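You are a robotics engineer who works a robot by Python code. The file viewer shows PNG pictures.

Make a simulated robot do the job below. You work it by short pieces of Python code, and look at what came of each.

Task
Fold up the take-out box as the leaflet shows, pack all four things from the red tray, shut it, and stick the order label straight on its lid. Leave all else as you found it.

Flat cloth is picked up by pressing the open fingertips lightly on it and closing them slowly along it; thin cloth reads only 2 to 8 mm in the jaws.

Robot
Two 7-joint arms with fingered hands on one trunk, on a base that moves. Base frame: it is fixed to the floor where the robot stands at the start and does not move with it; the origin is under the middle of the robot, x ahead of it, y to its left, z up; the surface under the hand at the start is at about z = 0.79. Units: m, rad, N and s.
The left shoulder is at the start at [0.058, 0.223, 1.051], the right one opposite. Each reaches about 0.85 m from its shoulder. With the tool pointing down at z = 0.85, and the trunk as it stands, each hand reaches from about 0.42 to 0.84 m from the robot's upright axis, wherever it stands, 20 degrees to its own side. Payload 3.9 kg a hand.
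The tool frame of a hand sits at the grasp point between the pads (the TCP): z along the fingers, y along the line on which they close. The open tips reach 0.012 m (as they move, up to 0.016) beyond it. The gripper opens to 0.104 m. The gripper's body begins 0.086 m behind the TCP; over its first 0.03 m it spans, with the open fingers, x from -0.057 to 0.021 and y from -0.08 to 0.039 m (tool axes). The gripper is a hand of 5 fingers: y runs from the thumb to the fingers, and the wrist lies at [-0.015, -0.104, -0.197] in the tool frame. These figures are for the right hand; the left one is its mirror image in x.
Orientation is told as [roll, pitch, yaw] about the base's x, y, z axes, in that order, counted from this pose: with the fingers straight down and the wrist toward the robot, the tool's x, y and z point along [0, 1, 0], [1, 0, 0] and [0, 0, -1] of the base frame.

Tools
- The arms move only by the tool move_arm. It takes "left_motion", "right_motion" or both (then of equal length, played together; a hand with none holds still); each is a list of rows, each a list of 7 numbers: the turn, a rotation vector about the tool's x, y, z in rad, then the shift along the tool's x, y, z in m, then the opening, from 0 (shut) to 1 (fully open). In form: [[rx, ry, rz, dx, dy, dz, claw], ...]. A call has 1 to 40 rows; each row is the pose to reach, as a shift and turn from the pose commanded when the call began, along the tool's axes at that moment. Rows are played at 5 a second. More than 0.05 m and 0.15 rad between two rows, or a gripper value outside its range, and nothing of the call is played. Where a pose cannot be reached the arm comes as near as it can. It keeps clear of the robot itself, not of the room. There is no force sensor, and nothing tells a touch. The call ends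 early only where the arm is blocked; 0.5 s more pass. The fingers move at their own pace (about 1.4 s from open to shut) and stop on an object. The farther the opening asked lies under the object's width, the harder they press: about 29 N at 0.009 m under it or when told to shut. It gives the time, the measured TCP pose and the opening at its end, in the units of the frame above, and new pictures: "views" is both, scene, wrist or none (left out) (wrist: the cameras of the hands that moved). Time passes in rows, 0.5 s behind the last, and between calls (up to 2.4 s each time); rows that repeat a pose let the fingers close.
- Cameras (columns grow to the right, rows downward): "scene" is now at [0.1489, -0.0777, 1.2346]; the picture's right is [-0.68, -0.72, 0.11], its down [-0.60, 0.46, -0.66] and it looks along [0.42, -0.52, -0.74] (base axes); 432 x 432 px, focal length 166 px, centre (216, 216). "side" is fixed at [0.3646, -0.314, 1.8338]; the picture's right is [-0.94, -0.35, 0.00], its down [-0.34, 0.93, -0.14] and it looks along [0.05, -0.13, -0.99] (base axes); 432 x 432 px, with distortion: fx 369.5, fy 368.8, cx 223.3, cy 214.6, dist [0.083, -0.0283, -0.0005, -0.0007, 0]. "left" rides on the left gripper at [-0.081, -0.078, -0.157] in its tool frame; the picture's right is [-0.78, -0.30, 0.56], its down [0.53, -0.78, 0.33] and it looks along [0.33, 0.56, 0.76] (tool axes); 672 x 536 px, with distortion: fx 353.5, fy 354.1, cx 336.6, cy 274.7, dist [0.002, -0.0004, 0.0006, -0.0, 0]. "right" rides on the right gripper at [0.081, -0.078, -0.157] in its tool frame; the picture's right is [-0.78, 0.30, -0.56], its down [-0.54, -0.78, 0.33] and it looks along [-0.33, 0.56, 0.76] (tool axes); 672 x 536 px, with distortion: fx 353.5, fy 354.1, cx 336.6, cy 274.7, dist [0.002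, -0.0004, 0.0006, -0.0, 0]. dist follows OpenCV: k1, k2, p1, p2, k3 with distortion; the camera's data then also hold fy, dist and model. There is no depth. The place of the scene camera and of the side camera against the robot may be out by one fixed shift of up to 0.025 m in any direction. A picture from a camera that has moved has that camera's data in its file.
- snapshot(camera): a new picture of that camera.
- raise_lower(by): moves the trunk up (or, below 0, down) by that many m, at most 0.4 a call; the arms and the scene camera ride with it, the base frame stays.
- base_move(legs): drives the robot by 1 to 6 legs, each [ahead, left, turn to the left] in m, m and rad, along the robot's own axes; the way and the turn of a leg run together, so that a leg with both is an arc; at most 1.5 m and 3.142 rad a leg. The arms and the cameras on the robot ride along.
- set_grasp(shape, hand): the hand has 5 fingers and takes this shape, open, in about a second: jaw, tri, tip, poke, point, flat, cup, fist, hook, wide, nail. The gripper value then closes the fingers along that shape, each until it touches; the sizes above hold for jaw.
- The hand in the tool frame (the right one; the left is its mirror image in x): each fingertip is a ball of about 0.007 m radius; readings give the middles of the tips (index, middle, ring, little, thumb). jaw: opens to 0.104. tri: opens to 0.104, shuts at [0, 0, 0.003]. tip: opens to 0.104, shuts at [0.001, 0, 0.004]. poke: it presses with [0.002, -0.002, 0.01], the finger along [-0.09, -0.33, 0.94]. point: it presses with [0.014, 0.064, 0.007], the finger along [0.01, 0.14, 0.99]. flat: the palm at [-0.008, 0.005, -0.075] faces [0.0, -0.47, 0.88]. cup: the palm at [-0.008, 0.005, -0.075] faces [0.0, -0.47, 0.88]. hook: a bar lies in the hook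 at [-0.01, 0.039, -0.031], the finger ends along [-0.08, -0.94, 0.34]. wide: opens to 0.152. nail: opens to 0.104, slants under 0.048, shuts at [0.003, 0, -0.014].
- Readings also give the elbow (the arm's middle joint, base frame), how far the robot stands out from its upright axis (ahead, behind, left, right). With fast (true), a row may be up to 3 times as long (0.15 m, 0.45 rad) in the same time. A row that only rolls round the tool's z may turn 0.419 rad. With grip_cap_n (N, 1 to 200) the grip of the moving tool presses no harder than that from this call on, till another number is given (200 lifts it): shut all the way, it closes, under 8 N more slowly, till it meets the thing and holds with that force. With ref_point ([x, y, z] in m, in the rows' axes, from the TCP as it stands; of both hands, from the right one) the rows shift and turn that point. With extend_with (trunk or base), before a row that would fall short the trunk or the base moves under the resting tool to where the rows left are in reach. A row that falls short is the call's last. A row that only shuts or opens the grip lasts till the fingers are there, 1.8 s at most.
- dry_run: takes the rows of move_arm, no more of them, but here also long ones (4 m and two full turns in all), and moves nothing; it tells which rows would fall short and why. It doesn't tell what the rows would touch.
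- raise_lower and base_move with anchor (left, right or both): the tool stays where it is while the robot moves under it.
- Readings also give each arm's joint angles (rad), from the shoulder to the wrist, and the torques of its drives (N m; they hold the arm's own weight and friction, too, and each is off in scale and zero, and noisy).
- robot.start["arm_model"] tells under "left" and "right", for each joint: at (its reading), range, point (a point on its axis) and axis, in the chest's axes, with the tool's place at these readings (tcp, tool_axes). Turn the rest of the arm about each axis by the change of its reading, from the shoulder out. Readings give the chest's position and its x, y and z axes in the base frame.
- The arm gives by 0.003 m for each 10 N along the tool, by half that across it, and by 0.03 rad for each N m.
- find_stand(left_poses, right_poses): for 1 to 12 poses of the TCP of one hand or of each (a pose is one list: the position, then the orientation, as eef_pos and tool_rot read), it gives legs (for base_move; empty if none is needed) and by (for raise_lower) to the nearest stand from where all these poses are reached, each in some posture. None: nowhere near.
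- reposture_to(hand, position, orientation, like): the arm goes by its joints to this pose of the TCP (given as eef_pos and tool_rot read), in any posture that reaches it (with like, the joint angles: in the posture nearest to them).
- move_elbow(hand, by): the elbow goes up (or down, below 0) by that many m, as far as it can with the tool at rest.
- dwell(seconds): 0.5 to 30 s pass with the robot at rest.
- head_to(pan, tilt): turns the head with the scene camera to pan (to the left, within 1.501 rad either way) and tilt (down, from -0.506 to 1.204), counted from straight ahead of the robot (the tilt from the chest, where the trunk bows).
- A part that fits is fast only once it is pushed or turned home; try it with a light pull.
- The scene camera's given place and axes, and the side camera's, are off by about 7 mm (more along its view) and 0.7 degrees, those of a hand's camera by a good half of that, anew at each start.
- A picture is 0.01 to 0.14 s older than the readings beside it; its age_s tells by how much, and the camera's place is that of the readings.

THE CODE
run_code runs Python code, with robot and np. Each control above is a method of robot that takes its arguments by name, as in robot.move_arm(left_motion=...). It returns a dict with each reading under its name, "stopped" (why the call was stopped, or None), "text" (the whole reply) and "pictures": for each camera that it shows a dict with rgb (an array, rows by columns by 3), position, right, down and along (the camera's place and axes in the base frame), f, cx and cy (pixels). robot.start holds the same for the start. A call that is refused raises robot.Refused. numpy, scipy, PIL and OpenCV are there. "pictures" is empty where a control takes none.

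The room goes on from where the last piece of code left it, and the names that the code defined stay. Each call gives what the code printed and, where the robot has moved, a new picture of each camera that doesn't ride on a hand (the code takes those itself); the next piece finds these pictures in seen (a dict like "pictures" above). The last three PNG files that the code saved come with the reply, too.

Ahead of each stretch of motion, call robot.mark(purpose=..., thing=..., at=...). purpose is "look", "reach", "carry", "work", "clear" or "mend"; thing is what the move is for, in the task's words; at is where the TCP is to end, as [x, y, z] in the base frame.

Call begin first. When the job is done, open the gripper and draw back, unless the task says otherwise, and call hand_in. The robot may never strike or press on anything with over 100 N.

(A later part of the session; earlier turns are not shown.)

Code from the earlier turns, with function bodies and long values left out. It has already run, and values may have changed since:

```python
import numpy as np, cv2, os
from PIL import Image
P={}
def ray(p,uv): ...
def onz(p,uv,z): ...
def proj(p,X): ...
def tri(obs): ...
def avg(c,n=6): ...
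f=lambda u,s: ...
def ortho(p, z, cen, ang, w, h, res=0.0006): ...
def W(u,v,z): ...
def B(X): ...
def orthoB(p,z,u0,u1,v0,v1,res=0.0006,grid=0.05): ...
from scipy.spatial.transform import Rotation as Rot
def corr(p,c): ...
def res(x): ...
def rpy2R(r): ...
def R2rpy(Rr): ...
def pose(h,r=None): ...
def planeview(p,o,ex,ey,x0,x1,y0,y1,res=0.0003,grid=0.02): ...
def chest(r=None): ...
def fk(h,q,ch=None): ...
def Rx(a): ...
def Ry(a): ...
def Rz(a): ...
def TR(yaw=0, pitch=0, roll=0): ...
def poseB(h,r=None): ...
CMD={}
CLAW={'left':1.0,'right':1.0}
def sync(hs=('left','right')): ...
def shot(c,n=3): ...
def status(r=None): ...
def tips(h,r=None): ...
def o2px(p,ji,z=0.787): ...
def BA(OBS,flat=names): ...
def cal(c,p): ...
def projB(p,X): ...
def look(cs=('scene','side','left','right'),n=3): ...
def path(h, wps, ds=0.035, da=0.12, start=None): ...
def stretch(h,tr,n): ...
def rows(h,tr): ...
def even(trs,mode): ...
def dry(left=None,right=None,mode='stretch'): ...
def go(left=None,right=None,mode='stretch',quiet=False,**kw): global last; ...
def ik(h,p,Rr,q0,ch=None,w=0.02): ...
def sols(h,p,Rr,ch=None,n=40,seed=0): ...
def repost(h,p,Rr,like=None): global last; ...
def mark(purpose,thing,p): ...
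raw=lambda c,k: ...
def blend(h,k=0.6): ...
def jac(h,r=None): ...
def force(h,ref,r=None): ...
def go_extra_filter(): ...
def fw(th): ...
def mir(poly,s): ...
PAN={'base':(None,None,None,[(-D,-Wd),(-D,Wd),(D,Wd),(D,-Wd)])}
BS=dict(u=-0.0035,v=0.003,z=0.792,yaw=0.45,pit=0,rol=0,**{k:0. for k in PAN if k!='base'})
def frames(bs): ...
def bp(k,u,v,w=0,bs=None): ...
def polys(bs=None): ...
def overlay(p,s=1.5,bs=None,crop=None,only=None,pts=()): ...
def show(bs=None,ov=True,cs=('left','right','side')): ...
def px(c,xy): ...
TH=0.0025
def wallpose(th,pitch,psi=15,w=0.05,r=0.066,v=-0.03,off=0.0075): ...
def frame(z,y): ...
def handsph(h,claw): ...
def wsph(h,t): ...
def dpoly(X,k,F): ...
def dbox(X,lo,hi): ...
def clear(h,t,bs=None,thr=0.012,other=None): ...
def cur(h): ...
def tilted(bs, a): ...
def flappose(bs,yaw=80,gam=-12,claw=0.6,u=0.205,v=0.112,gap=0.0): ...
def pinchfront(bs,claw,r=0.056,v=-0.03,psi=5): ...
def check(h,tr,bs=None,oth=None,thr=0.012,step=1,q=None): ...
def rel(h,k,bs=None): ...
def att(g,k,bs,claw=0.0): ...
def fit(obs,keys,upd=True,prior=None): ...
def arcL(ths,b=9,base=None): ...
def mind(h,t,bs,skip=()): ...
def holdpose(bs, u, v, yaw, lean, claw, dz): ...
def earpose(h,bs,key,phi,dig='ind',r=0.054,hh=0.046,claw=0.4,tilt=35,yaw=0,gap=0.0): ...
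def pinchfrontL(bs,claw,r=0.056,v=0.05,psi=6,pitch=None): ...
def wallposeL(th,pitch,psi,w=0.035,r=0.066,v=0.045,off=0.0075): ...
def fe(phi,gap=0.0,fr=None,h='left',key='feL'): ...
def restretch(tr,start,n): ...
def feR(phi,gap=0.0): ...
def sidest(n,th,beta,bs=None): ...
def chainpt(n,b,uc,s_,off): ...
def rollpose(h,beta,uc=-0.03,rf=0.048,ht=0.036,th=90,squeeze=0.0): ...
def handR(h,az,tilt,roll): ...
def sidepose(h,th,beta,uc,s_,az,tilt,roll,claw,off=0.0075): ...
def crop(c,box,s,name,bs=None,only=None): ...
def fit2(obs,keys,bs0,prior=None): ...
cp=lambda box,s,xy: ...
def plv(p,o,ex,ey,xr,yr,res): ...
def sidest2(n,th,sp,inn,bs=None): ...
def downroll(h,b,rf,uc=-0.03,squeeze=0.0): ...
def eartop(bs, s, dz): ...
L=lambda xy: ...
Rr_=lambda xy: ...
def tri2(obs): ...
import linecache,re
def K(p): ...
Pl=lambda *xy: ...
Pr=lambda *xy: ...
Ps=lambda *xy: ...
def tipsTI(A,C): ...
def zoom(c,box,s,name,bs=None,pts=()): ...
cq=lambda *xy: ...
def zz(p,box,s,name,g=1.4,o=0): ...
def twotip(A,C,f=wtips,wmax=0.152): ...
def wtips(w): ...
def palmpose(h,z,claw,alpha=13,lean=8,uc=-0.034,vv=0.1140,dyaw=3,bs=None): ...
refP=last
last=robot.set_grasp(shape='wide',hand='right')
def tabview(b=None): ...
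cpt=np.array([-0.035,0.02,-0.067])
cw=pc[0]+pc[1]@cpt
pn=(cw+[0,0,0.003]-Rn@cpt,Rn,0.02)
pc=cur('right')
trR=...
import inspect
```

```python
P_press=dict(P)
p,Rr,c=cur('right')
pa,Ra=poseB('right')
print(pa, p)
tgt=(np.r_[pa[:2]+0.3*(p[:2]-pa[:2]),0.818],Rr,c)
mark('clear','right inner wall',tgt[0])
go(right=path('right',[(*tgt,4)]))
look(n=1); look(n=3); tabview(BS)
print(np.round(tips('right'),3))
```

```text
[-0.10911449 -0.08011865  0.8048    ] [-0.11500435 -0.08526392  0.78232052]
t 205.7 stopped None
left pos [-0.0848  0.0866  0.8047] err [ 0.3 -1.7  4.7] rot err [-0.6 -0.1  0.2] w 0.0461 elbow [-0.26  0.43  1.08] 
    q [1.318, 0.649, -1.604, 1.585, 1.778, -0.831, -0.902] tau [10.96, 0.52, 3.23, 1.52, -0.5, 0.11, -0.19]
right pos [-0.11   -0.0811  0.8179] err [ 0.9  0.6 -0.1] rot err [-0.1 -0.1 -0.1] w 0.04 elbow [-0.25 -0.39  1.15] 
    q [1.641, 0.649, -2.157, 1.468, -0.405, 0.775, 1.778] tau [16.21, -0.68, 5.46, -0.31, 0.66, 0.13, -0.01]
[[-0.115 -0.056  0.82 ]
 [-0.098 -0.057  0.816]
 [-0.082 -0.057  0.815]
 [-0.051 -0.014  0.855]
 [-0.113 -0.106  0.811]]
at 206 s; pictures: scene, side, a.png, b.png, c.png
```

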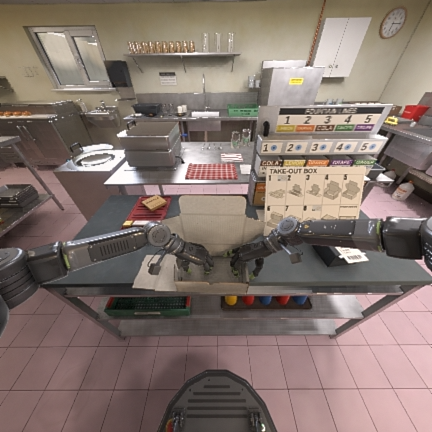

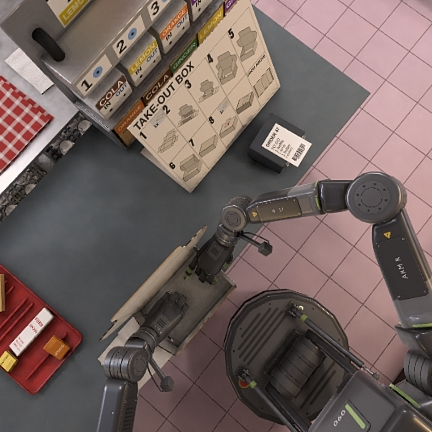

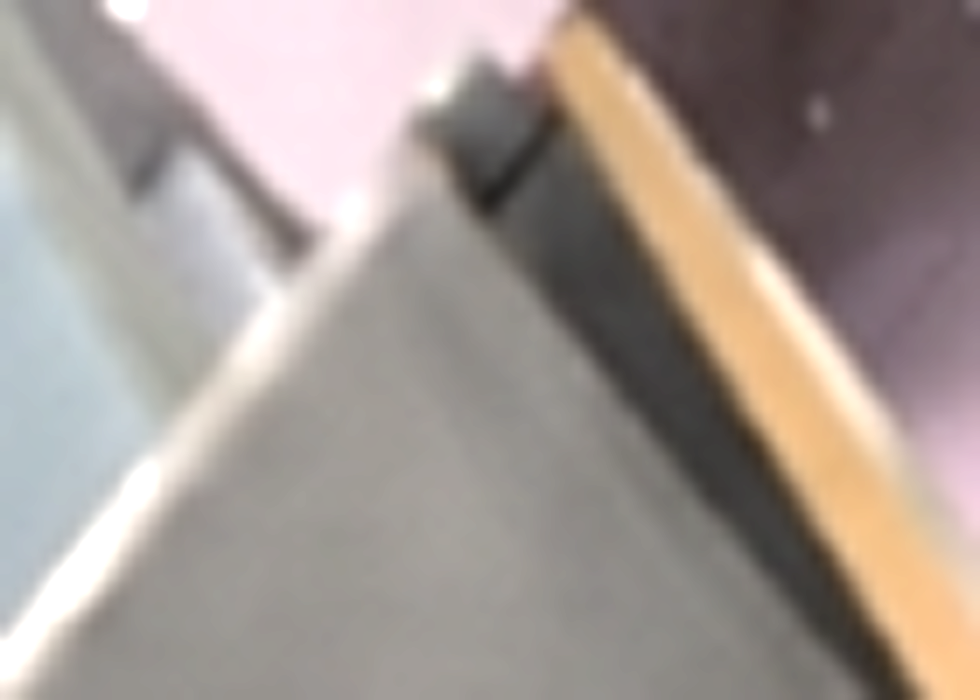

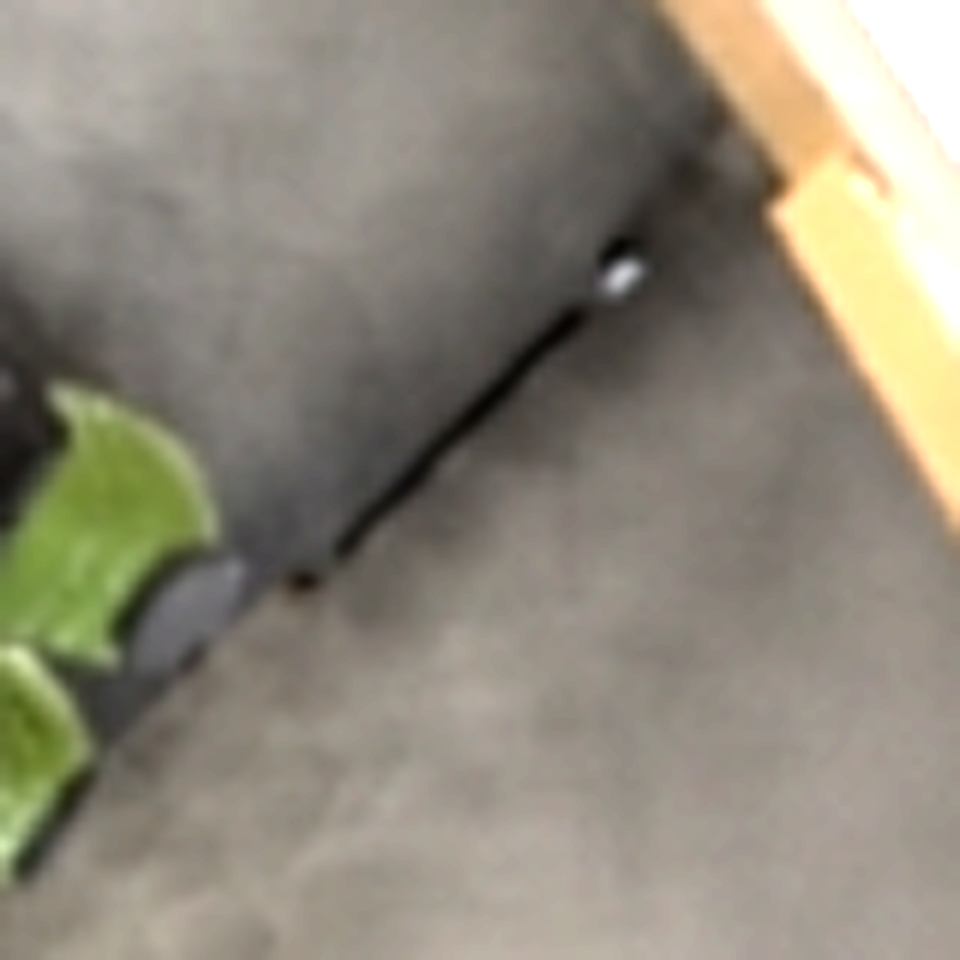

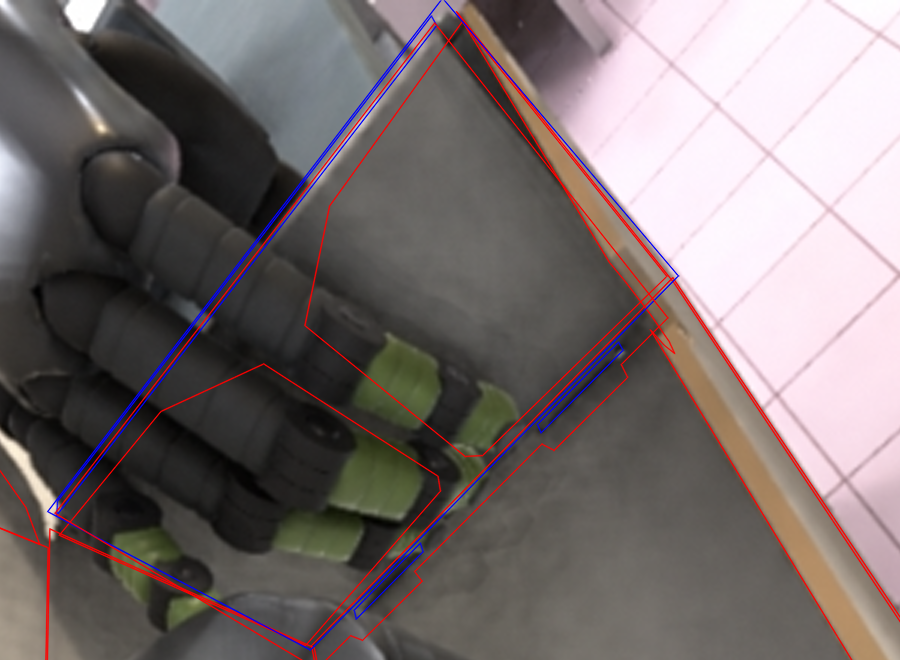

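```python
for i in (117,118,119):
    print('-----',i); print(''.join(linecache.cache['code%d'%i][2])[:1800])
print(cpt,cw,pn)
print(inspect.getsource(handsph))
for k,v in PAN.items(): print(k,v[0],v[1],v[2],np.round(np.array(v[3]),4).tolist())
show(dict(BS,inR=90,soR=90))
```

```text
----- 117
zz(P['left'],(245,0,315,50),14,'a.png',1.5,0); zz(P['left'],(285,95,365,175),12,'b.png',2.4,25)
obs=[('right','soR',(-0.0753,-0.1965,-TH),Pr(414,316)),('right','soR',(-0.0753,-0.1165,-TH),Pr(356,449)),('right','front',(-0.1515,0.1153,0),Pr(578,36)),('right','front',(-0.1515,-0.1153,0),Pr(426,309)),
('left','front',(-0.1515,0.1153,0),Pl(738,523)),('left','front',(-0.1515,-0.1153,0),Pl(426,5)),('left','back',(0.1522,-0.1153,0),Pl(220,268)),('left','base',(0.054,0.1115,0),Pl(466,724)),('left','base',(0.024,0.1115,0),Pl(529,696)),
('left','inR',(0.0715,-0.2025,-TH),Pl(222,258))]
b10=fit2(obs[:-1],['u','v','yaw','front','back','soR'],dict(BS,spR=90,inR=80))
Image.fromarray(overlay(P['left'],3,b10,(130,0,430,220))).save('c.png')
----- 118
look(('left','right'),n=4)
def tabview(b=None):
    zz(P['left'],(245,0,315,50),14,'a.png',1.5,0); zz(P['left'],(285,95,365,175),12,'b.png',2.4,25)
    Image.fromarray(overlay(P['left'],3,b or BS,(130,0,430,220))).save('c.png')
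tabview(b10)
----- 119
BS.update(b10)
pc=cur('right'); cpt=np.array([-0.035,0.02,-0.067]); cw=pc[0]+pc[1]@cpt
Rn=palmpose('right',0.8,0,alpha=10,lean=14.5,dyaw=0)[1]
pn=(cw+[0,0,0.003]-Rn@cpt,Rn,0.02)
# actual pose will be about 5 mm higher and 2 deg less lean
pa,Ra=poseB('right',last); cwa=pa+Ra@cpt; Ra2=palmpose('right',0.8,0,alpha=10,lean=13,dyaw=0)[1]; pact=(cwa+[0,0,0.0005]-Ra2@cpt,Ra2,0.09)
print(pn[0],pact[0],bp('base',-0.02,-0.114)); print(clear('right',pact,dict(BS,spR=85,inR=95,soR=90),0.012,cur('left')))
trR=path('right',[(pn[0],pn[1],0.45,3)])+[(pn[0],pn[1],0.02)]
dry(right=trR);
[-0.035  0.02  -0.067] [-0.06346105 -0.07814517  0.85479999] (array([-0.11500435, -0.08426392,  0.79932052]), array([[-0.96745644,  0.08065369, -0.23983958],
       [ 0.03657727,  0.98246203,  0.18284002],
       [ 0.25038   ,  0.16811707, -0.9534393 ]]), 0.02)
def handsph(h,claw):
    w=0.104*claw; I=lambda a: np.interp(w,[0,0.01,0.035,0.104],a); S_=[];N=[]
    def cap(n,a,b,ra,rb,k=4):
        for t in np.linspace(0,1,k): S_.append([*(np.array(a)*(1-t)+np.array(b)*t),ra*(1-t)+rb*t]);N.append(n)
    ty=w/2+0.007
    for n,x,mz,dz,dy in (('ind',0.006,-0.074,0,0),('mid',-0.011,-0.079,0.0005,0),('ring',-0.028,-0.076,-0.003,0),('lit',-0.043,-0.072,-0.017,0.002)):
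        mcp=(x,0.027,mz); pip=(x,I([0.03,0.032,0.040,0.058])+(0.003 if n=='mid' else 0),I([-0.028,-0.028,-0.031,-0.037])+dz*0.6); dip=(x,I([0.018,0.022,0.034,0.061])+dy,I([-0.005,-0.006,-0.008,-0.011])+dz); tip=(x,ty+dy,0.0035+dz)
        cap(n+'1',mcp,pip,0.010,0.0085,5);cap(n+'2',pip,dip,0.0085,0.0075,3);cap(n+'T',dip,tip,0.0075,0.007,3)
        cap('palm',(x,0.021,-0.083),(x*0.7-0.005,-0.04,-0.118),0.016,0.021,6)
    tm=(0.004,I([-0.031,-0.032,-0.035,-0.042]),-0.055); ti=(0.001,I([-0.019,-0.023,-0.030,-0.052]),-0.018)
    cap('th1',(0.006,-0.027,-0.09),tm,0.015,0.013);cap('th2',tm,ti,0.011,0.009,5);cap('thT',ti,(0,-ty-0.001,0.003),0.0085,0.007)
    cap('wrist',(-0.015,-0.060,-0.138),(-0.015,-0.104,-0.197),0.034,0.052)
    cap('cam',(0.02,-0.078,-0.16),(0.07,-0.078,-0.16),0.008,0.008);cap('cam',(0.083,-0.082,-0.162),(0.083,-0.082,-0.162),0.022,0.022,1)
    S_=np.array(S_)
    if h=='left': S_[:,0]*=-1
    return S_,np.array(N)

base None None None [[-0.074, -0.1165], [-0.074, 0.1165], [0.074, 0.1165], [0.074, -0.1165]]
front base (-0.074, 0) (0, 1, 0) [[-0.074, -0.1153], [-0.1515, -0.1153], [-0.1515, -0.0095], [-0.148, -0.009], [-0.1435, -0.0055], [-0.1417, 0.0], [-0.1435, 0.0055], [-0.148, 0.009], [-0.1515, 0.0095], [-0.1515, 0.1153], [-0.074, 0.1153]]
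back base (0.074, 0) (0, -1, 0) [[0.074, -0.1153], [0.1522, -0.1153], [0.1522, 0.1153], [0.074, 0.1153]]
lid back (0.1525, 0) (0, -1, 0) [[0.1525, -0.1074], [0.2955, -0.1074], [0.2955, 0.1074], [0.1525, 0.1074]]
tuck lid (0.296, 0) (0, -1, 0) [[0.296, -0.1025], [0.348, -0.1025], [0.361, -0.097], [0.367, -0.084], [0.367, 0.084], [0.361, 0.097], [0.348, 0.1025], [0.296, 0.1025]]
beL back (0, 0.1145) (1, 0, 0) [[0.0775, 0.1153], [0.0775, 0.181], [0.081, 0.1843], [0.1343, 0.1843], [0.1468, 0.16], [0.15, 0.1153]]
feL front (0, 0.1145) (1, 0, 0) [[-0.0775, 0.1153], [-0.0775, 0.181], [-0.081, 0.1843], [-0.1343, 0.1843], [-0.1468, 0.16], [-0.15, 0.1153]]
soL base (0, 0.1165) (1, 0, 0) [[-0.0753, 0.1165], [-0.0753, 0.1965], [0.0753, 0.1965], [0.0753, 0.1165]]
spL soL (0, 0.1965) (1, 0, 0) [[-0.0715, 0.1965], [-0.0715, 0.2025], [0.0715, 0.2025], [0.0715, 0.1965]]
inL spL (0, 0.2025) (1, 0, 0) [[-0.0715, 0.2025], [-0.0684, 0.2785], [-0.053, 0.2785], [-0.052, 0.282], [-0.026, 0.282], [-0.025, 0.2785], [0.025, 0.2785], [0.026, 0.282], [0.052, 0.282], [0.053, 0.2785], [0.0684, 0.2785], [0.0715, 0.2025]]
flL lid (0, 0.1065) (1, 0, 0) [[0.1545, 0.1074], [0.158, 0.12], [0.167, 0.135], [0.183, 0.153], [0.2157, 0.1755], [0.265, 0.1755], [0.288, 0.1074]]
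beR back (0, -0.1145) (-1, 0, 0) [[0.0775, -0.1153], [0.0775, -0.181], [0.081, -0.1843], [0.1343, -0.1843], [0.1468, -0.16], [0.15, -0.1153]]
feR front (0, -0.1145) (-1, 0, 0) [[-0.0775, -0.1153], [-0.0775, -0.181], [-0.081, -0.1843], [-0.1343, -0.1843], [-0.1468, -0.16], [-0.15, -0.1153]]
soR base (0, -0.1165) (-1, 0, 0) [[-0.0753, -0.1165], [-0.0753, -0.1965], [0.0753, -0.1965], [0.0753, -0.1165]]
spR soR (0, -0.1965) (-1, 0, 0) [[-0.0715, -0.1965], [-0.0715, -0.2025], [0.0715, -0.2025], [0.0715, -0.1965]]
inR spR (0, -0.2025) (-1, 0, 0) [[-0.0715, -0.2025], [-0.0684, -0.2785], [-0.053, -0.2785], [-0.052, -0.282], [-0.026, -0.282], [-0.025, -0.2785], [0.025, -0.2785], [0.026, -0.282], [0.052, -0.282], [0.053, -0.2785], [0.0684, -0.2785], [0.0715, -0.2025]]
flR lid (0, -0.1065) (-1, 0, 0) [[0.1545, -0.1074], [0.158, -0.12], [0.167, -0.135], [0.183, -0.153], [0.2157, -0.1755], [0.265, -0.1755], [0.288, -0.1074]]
at 206 s; pictures: a.png, b.png, c.png
```

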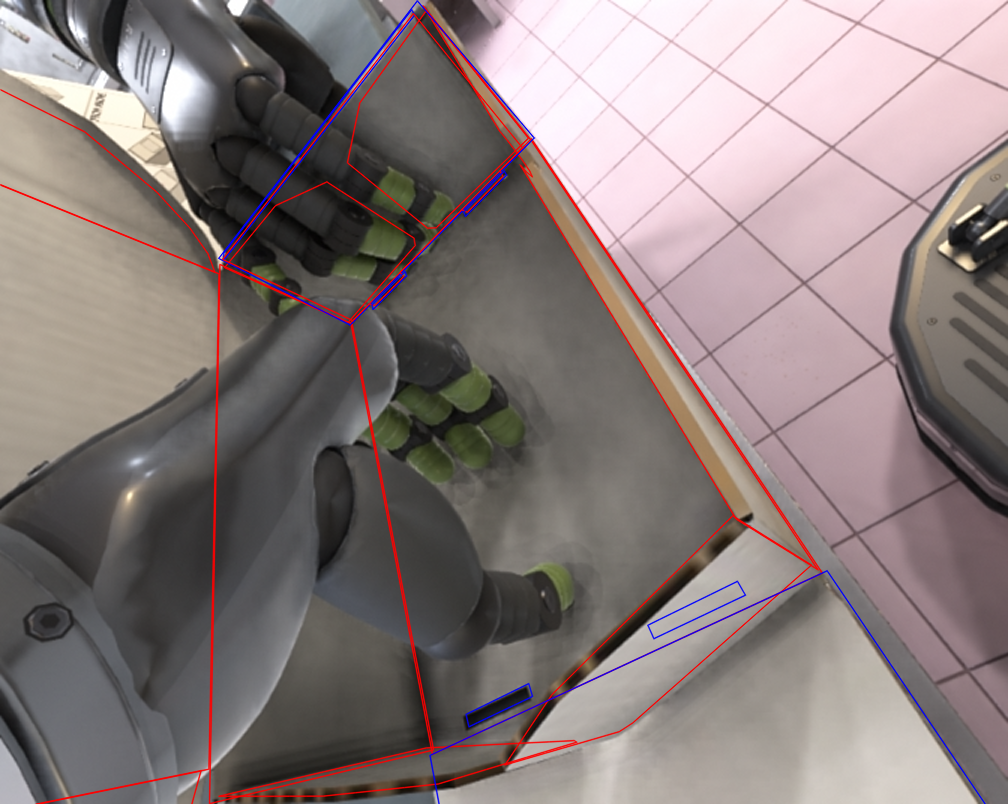

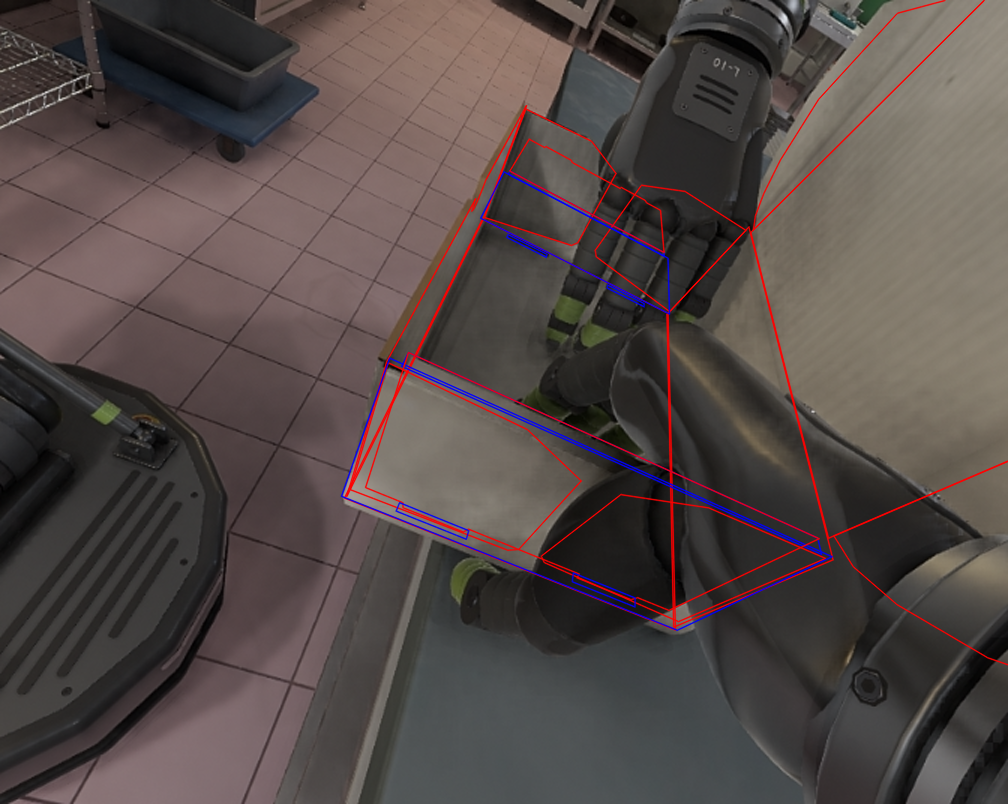

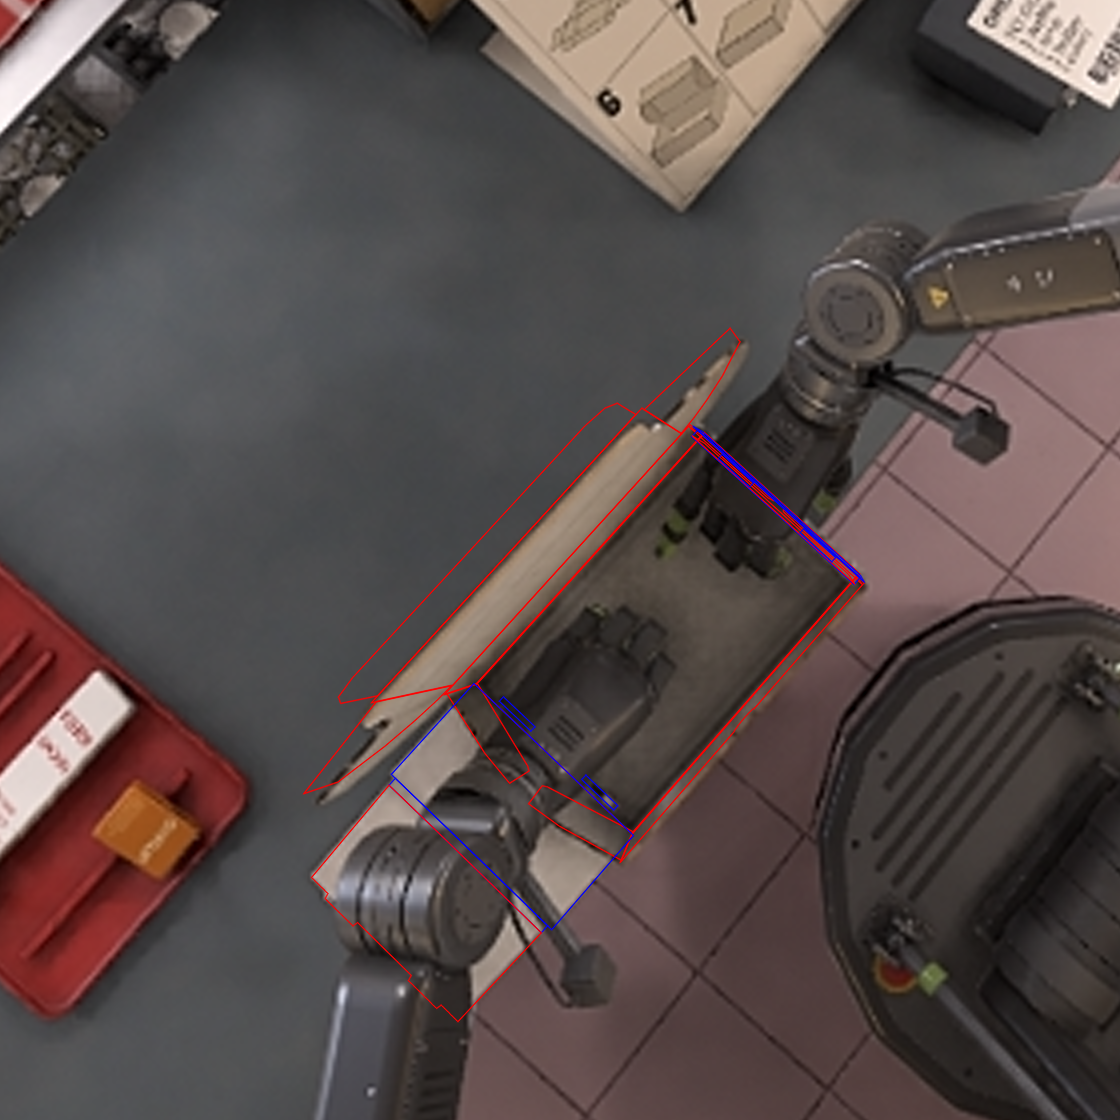

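```python
SC={'left':1.0,'right':0.104/0.152}
CLAW['right']=0.24/SC['right']
def rows(h,tr):
    p0,Rr=CMD[h]
    return [[float(x) for x in np.r_[Rot.from_matrix(Rr.T@t[1]).as_rotvec(),Rr.T@(t[0]-p0),np.clip(t[2]*SC[h],0,1)]] for t in tr]
BS.update(inR=90,soR=90,front=87)
def slerp(Ra,Rb,t): return Ra@Rot.from_rotvec(Rot.from_matrix(Ra.T@Rb).as_rotvec()*t).as_matrix()
def botheears(a,tilt=50,hh=0.036,claw=0.38,gap=0.0,bs=None):
    bs=bs or BS; t=np.radians(tilt); Rr=Rz(bs['yaw'])@frame([0,-np.cos(t),-np.sin(t)],[1,0,0])
    hw=0.052*claw+0.0075; ar=np.radians(a-90); off=TH+0.0072
    r=(0.074-hw-off*np.sin(ar))/np.cos(ar); v=0.1145-r*np.sin(ar)+off*np.cos(ar)+gap
    return (bp('base',0,v,hh,bs)-Rr@np.array([-0.003,0,0.0033]),Rr,claw)
hR=holdpose(BS,0.0,-0.048,90,-2,0.45,0.004)
p,Rr,c=cur('right')
trR=path('right',[(p+[0.0,-0.002,0.035],slerp(Rr,hR[1],0.3),0.42,1),(p+[0.005,0.002,0.07],slerp(Rr,hR[1],0.6),0.45,1),(p+[0.012,0.022,0.082],slerp(Rr,hR[1],0.8),0.45,1),(hR[0]+[-0.004,-0.008,0.092],hR[1],0.45,1),(hR[0]+[0,0,0.065],hR[1],0.45,1),(hR[0]+[0,0,0.03],hR[1],0.45,1),(hR[0]+[0,0,0.012],hR[1],0.45,1),(hR[0]+[0,0,0.004],hR[1],0.45,1),(*hR,1)])
eL=botheears(76,gap=0.012)
p,Rr,c=cur('left')
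trL=path('left',[(p+[0,0,0.04],Rr,0.42,1),(p+[0,0.006,0.08],slerp(Rr,eL[1],0.05),0.4,1),(p+[-0.004,0.035,0.098],slerp(Rr,eL[1],0.22),0.38),(eL[0]+[-0.006,0.015,0.07],slerp(Rr,eL[1],0.65),0.38),(eL[0]+[0,0.014,0.025],slerp(Rr,eL[1],0.93),0.38),eL])
trs,n=even({'left':trL,'right':trR},'pad'); print(n,len(trL),len(trR))
check('right',trs['right'],BS,trs['left'],0.010); check('left',trs['left'],BS,trs['right'],0.010)
As=[76,90,102,114,124,132,137]
trE=[botheears(a) for a in As]
check('left',trE,[dict(BS,feL=a,beL=a) for a in As],hR,0.008)
r=dry(trs['left']+trE,trs['right'],'pad')
```

```text
19 19 9
  6 [-0.087 -0.018  0.808]  base:indT 5,midT 5,thT 6,ringT 9; table:indT 8,midT 8,thT 9
  7 [-0.087 -0.018  0.8  ]  base:indT -3,midT -3,thT -2,ringT 1; table:indT 0,midT 0,thT 1,ringT 4
  8 [-0.087 -0.018  0.796]  base:indT -7,midT -7,thT -6,ringT -3; table:indT -4,midT -4,thT -3,ringT 0
  9 [-0.087 -0.018  0.796]  base:indT -7,midT -7,thT -6,ringT -3; table:indT -4,midT -4,thT -3,ringT 0
  10 [-0.087 -0.018  0.796]  base:indT -7,midT -7,thT -6,ringT -3; table:indT -4,midT -4,thT -3,ringT 0
  11 [-0.087 -0.018  0.796]  base:indT -7,midT -7,thT -6,ringT -3; table:indT -4,midT -4,thT -3,ringT 0
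  12 [-0.087 -0.018  0.796]  base:indT -7,midT -7,thT -6,ringT -3; table:indT -4,midT -4,thT -3,ringT 0
  13 [-0.087 -0.018  0.796]  base:indT -7,midT -7,thT -6,ringT -3; table:indT -4,midT -4,thT -3,ringT 0
  14 [-0.087 -0.018  0.796]  base:indT -7,midT -7,thT -6,ringT -3; table:indT -4,midT -4,thT -3,ringT 0
  15 [-0.087 -0.018  0.796]  base:indT -7,midT -7,thT -6,ringT -3; table:indT -4,midT -4,thT -3,ringT 0
  16 [-0.087 -0.018  0.796]  base:indT -7,midT -7,thT -6,ringT -3; table:indT -4,midT -4,thT -3,ringT 0
  17 [-0.087 -0.018  0.796]  base:indT -7,midT -7,thT -6,ringT -3; table:indT -4,midT -4,thT -3,ringT 0
  18 [-0.087 -0.018  0.796]  base:indT -7,midT -7,thT -6,ringT -3; table:indT -4,midT -4,thT -3,ringT 0
  q end [ 1.77  0.4  -2.33  1.57 -0.63  0.37  2.  ]
  18 [-0.079  0.183  0.829]  beL:indT 10
  q end [ 1.08  1.1  -1.5   1.9   0.96 -0.36  1.23]
  0 [-0.08   0.171  0.829]  beL:indT -2,ind2 7; feL:thT 3
  1 [-0.08   0.159  0.829]  beL:indT -2,ind2 5; feL:thT 3
  2 [-0.08   0.149  0.829]  beL:indT -1,ind2 4; feL:thT 3
  3 [-0.081  0.139  0.829]  beL:indT 0,ind2 2; feL:thT 3
  4 [-0.081  0.129  0.829]  beL:indT 0,ind2 1; feL:thT 3
  5 [-0.081  0.12   0.829]  beL:ind2 0,indT 0,ind1 7; feL:thT 3
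  6 [-0.082  0.113  0.829]  beL:ind2 -1,indT -1,ind1 5,mid2 8; feL:thT 3,th2 8
  q end [ 0.61  0.83 -0.89  1.95  0.79 -0.73  1.12]
26 rows: every row is in reach
left fingertips at the last pose, as now bent (base frame): [[0.48, -0.134, 0.83], [0.484, -0.121, 0.819], [0.49, -0.108, 0.81], [0.499, -0.091, 0.811], [0.424, -0.107, 0.827]]
right fingertips at the last pose, as now bent (base frame): [[0.41, -0.211, 0.792], [0.426, -0.218, 0.793], [0.441, -0.223, 0.797], [0.475, -0.182, 0.834], [0.397, -0.261, 0.794]]
at 206 s; pictures: scene, side
```

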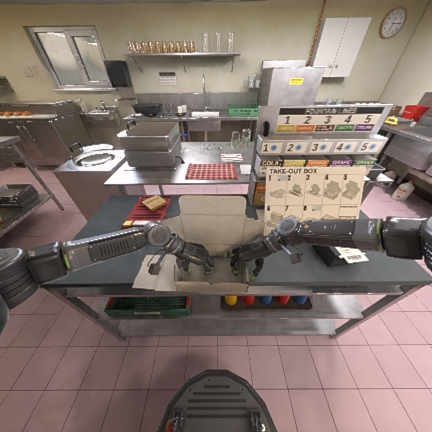

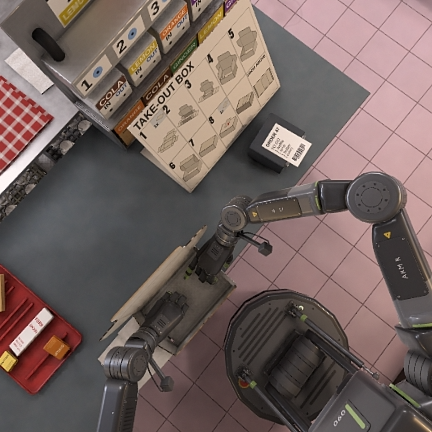

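```python
hR=holdpose(BS,0.0,-0.048,90,-2,0.45,0.006)
p,Rr,c=cur('right')
trR=path('right',[(p+[0.0,-0.002,0.035],slerp(Rr,hR[1],0.3),0.42,1),(p+[0.005,0.002,0.07],slerp(Rr,hR[1],0.6),0.5,1),(p+[0.012,0.022,0.085],slerp(Rr,hR[1],0.8),0.55,2),(hR[0]+[-0.004,-0.008,0.092],hR[1],0.5,2),(hR[0]+[0,0,0.065],hR[1],0.45,2),(hR[0]+[0,0,0.03],hR[1],0.45,2),(hR[0]+[0,0,0.012],hR[1],0.45,1),(hR[0]+[0,0,0.005],hR[1],0.45,1),(*hR,1)])
mark('reach','left ears of the take-out box',eL[0])
ref0=last
go(trL,trR,'pad')
print(last['right_fingertips']); print(np.round(tips('right'),3))
look(n=1); look(n=3); show(BS)
```

```text
t 210.9 stopped None
left pos [-0.0806  0.1825  0.8277] err [-1.5 -0.2 -1.4] rot err [-0.5 -0.1  0.1] w 0.0403 elbow [-0.38  0.53  1.08] 
    q [1.117, 1.105, -1.557, 1.899, 0.932, -0.33, 1.276] tau [11.11, 3.23, 6.43, 3.25, -0.39, 0.82, -0.16]
right pos [-0.0869 -0.0153  0.805 ] err [-0.2  2.5  6.5] rot err [ 0.2 -0.   0. ] w 0.047 elbow [-0.22 -0.32  1.19] 
    q [1.782, 0.4, -2.325, 1.574, -0.63, 0.38, 2.011] tau [11.12, -0.97, 1.66, -0.84, -0.43, -0.16, -0.18]
[[0.0061, 0.0304, 0.0036], [-0.0106, 0.0293, 0.0036], [-0.0269, 0.031, -0.0006], [-0.0432, 0.033, -0.0127], [0.0001, -0.0302, 0.003]]
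[[-0.092  0.015  0.801]
 [-0.075  0.014  0.802]
 [-0.059  0.015  0.807]
 [-0.043  0.016  0.819]
 [-0.088 -0.045  0.802]]
at 211 s; pictures: scene, side, a.png, b.png, c.png
```

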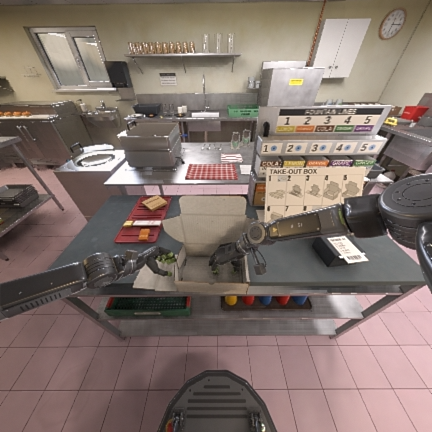

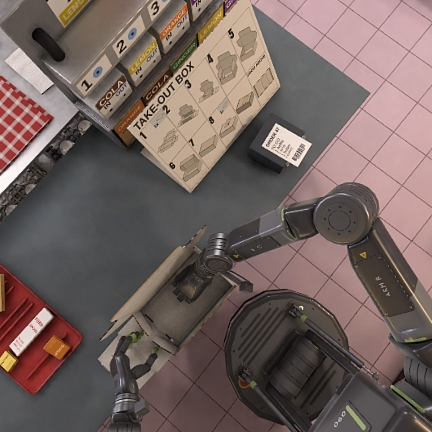

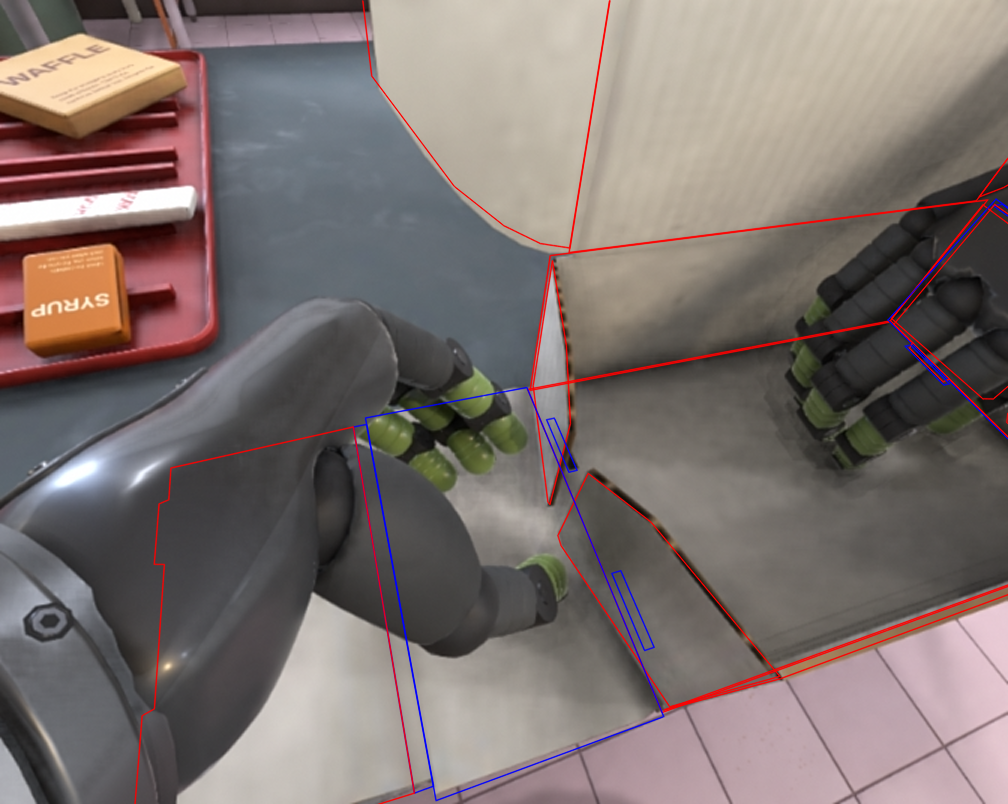

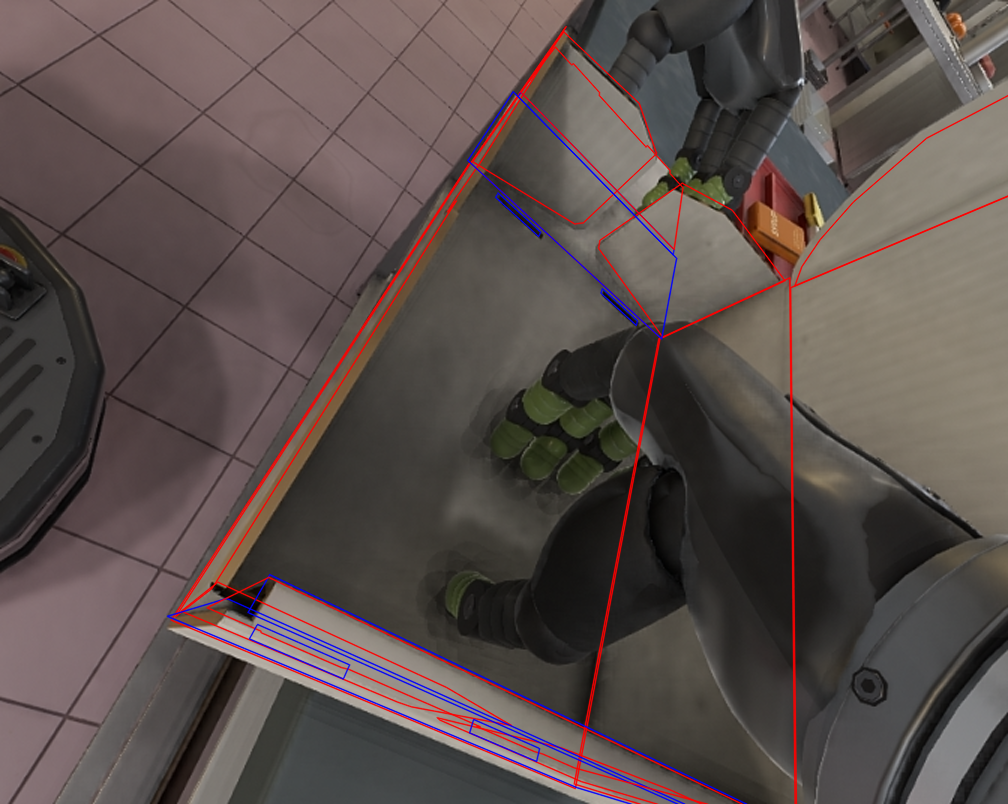

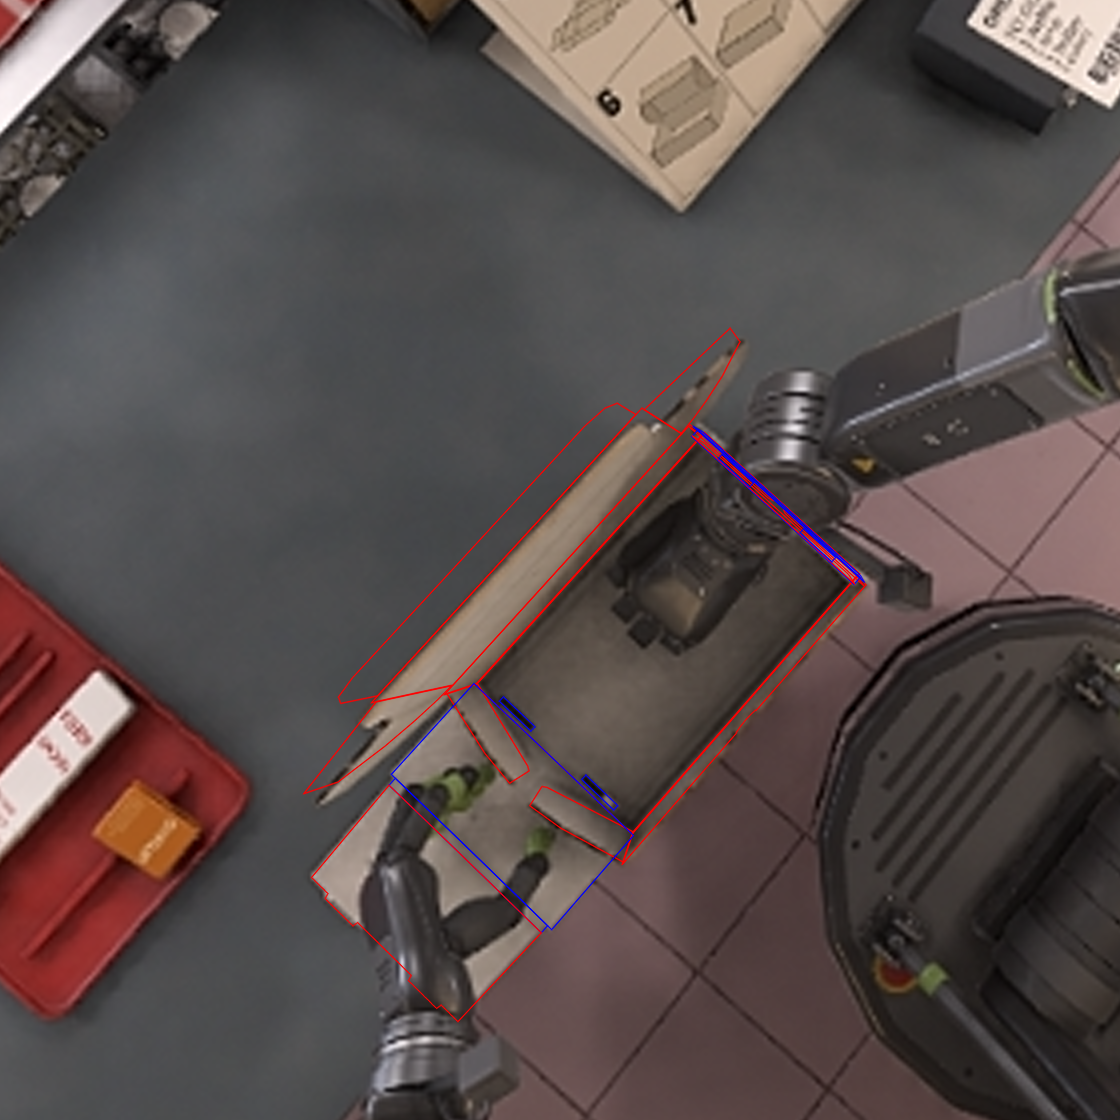

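```python
def be2(a,gap=0.0):
    p,Rr,c=botheears(a,gap=gap); return (p+[0,-0.001,0],Rz(3.5)@Rr,c)
trE=[be2(a) for a in (78,94,108,120,129,135,138)]
trBk=[be2(a) for a in (122,100)]+[be2(80,0.006)]
mark('work','left ears of the take-out box',trE[-1][0])
go(path('left',[(*t,1) for t in trE]))
look(('left','right'),n=1); Pe=dict(P); print(np.round(tips('left'),4))
Image.fromarray(overlay(P['left'],1.5,dict(BS,feL=138,beL=138))).save('c.png')
mark('clear','left ears of the take-out box',trBk[-1][0])
go(path('left',[(*t,1) for t in trBk]))
look(n=1); look(n=3); show(dict(BS,feL=92,beL=92),cs=('left','right'))
```

```text
t 212.7 stopped None
left pos [-0.0824  0.1111  0.828 ] err [-0.6  0.4 -1.1] rot err [-0.2  0.1  0.1] w 0.0394 elbow [-0.35  0.49  1.03] 
    q [0.963, 0.935, -1.375, 1.979, 0.55, -0.593, 1.628] tau [11.44, 1.53, 6.64, 4.57, -0.63, 1.19, -0.06]
right pos [-0.0868 -0.0152  0.8052] err [-0.1  2.5  6.7] rot err [-0.1 -0.1  0.1] w 0.0467 elbow [-0.22 -0.32  1.19] 
    q [1.792, 0.398, -2.328, 1.58, -0.63, 0.379, 2.016] tau [11.31, -0.85, 1.52, -0.78, -0.39, -0.41, -0.14]
[[-0.0564  0.1052  0.8291]
 [-0.0547  0.1175  0.818 ]
 [-0.0557  0.1326  0.8088]
 [-0.0533  0.1515  0.8103]
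 [-0.1098  0.1086  0.826 ]]
t 213.9 stopped None
left pos [-0.0798  0.1713  0.8281] err [-0.3 -0.8 -1. ] rot err [-0.5 -0.1  0.1] w 0.0404 elbow [-0.38  0.52  1.06] 
    q [1.03, 1.084, -1.456, 1.948, 0.716, -0.424, 1.491] tau [11.4, 3.44, 6.24, 3.15, -0.42, 0.64, -0.19]
right pos [-0.0866 -0.0153  0.8048] err [0.1 2.5 6.3] rot err [ 0.4 -0.1  0.1] w 0.0472 elbow [-0.22 -0.32  1.19] 
    q [1.782, 0.405, -2.32, 1.578, -0.628, 0.38, 2.007] tau [11.12, -0.85, 1.4, -0.51, -0.46, 0.05, -0.14]
at 214 s; pictures: scene, side, c.png, a.png, b.png
```

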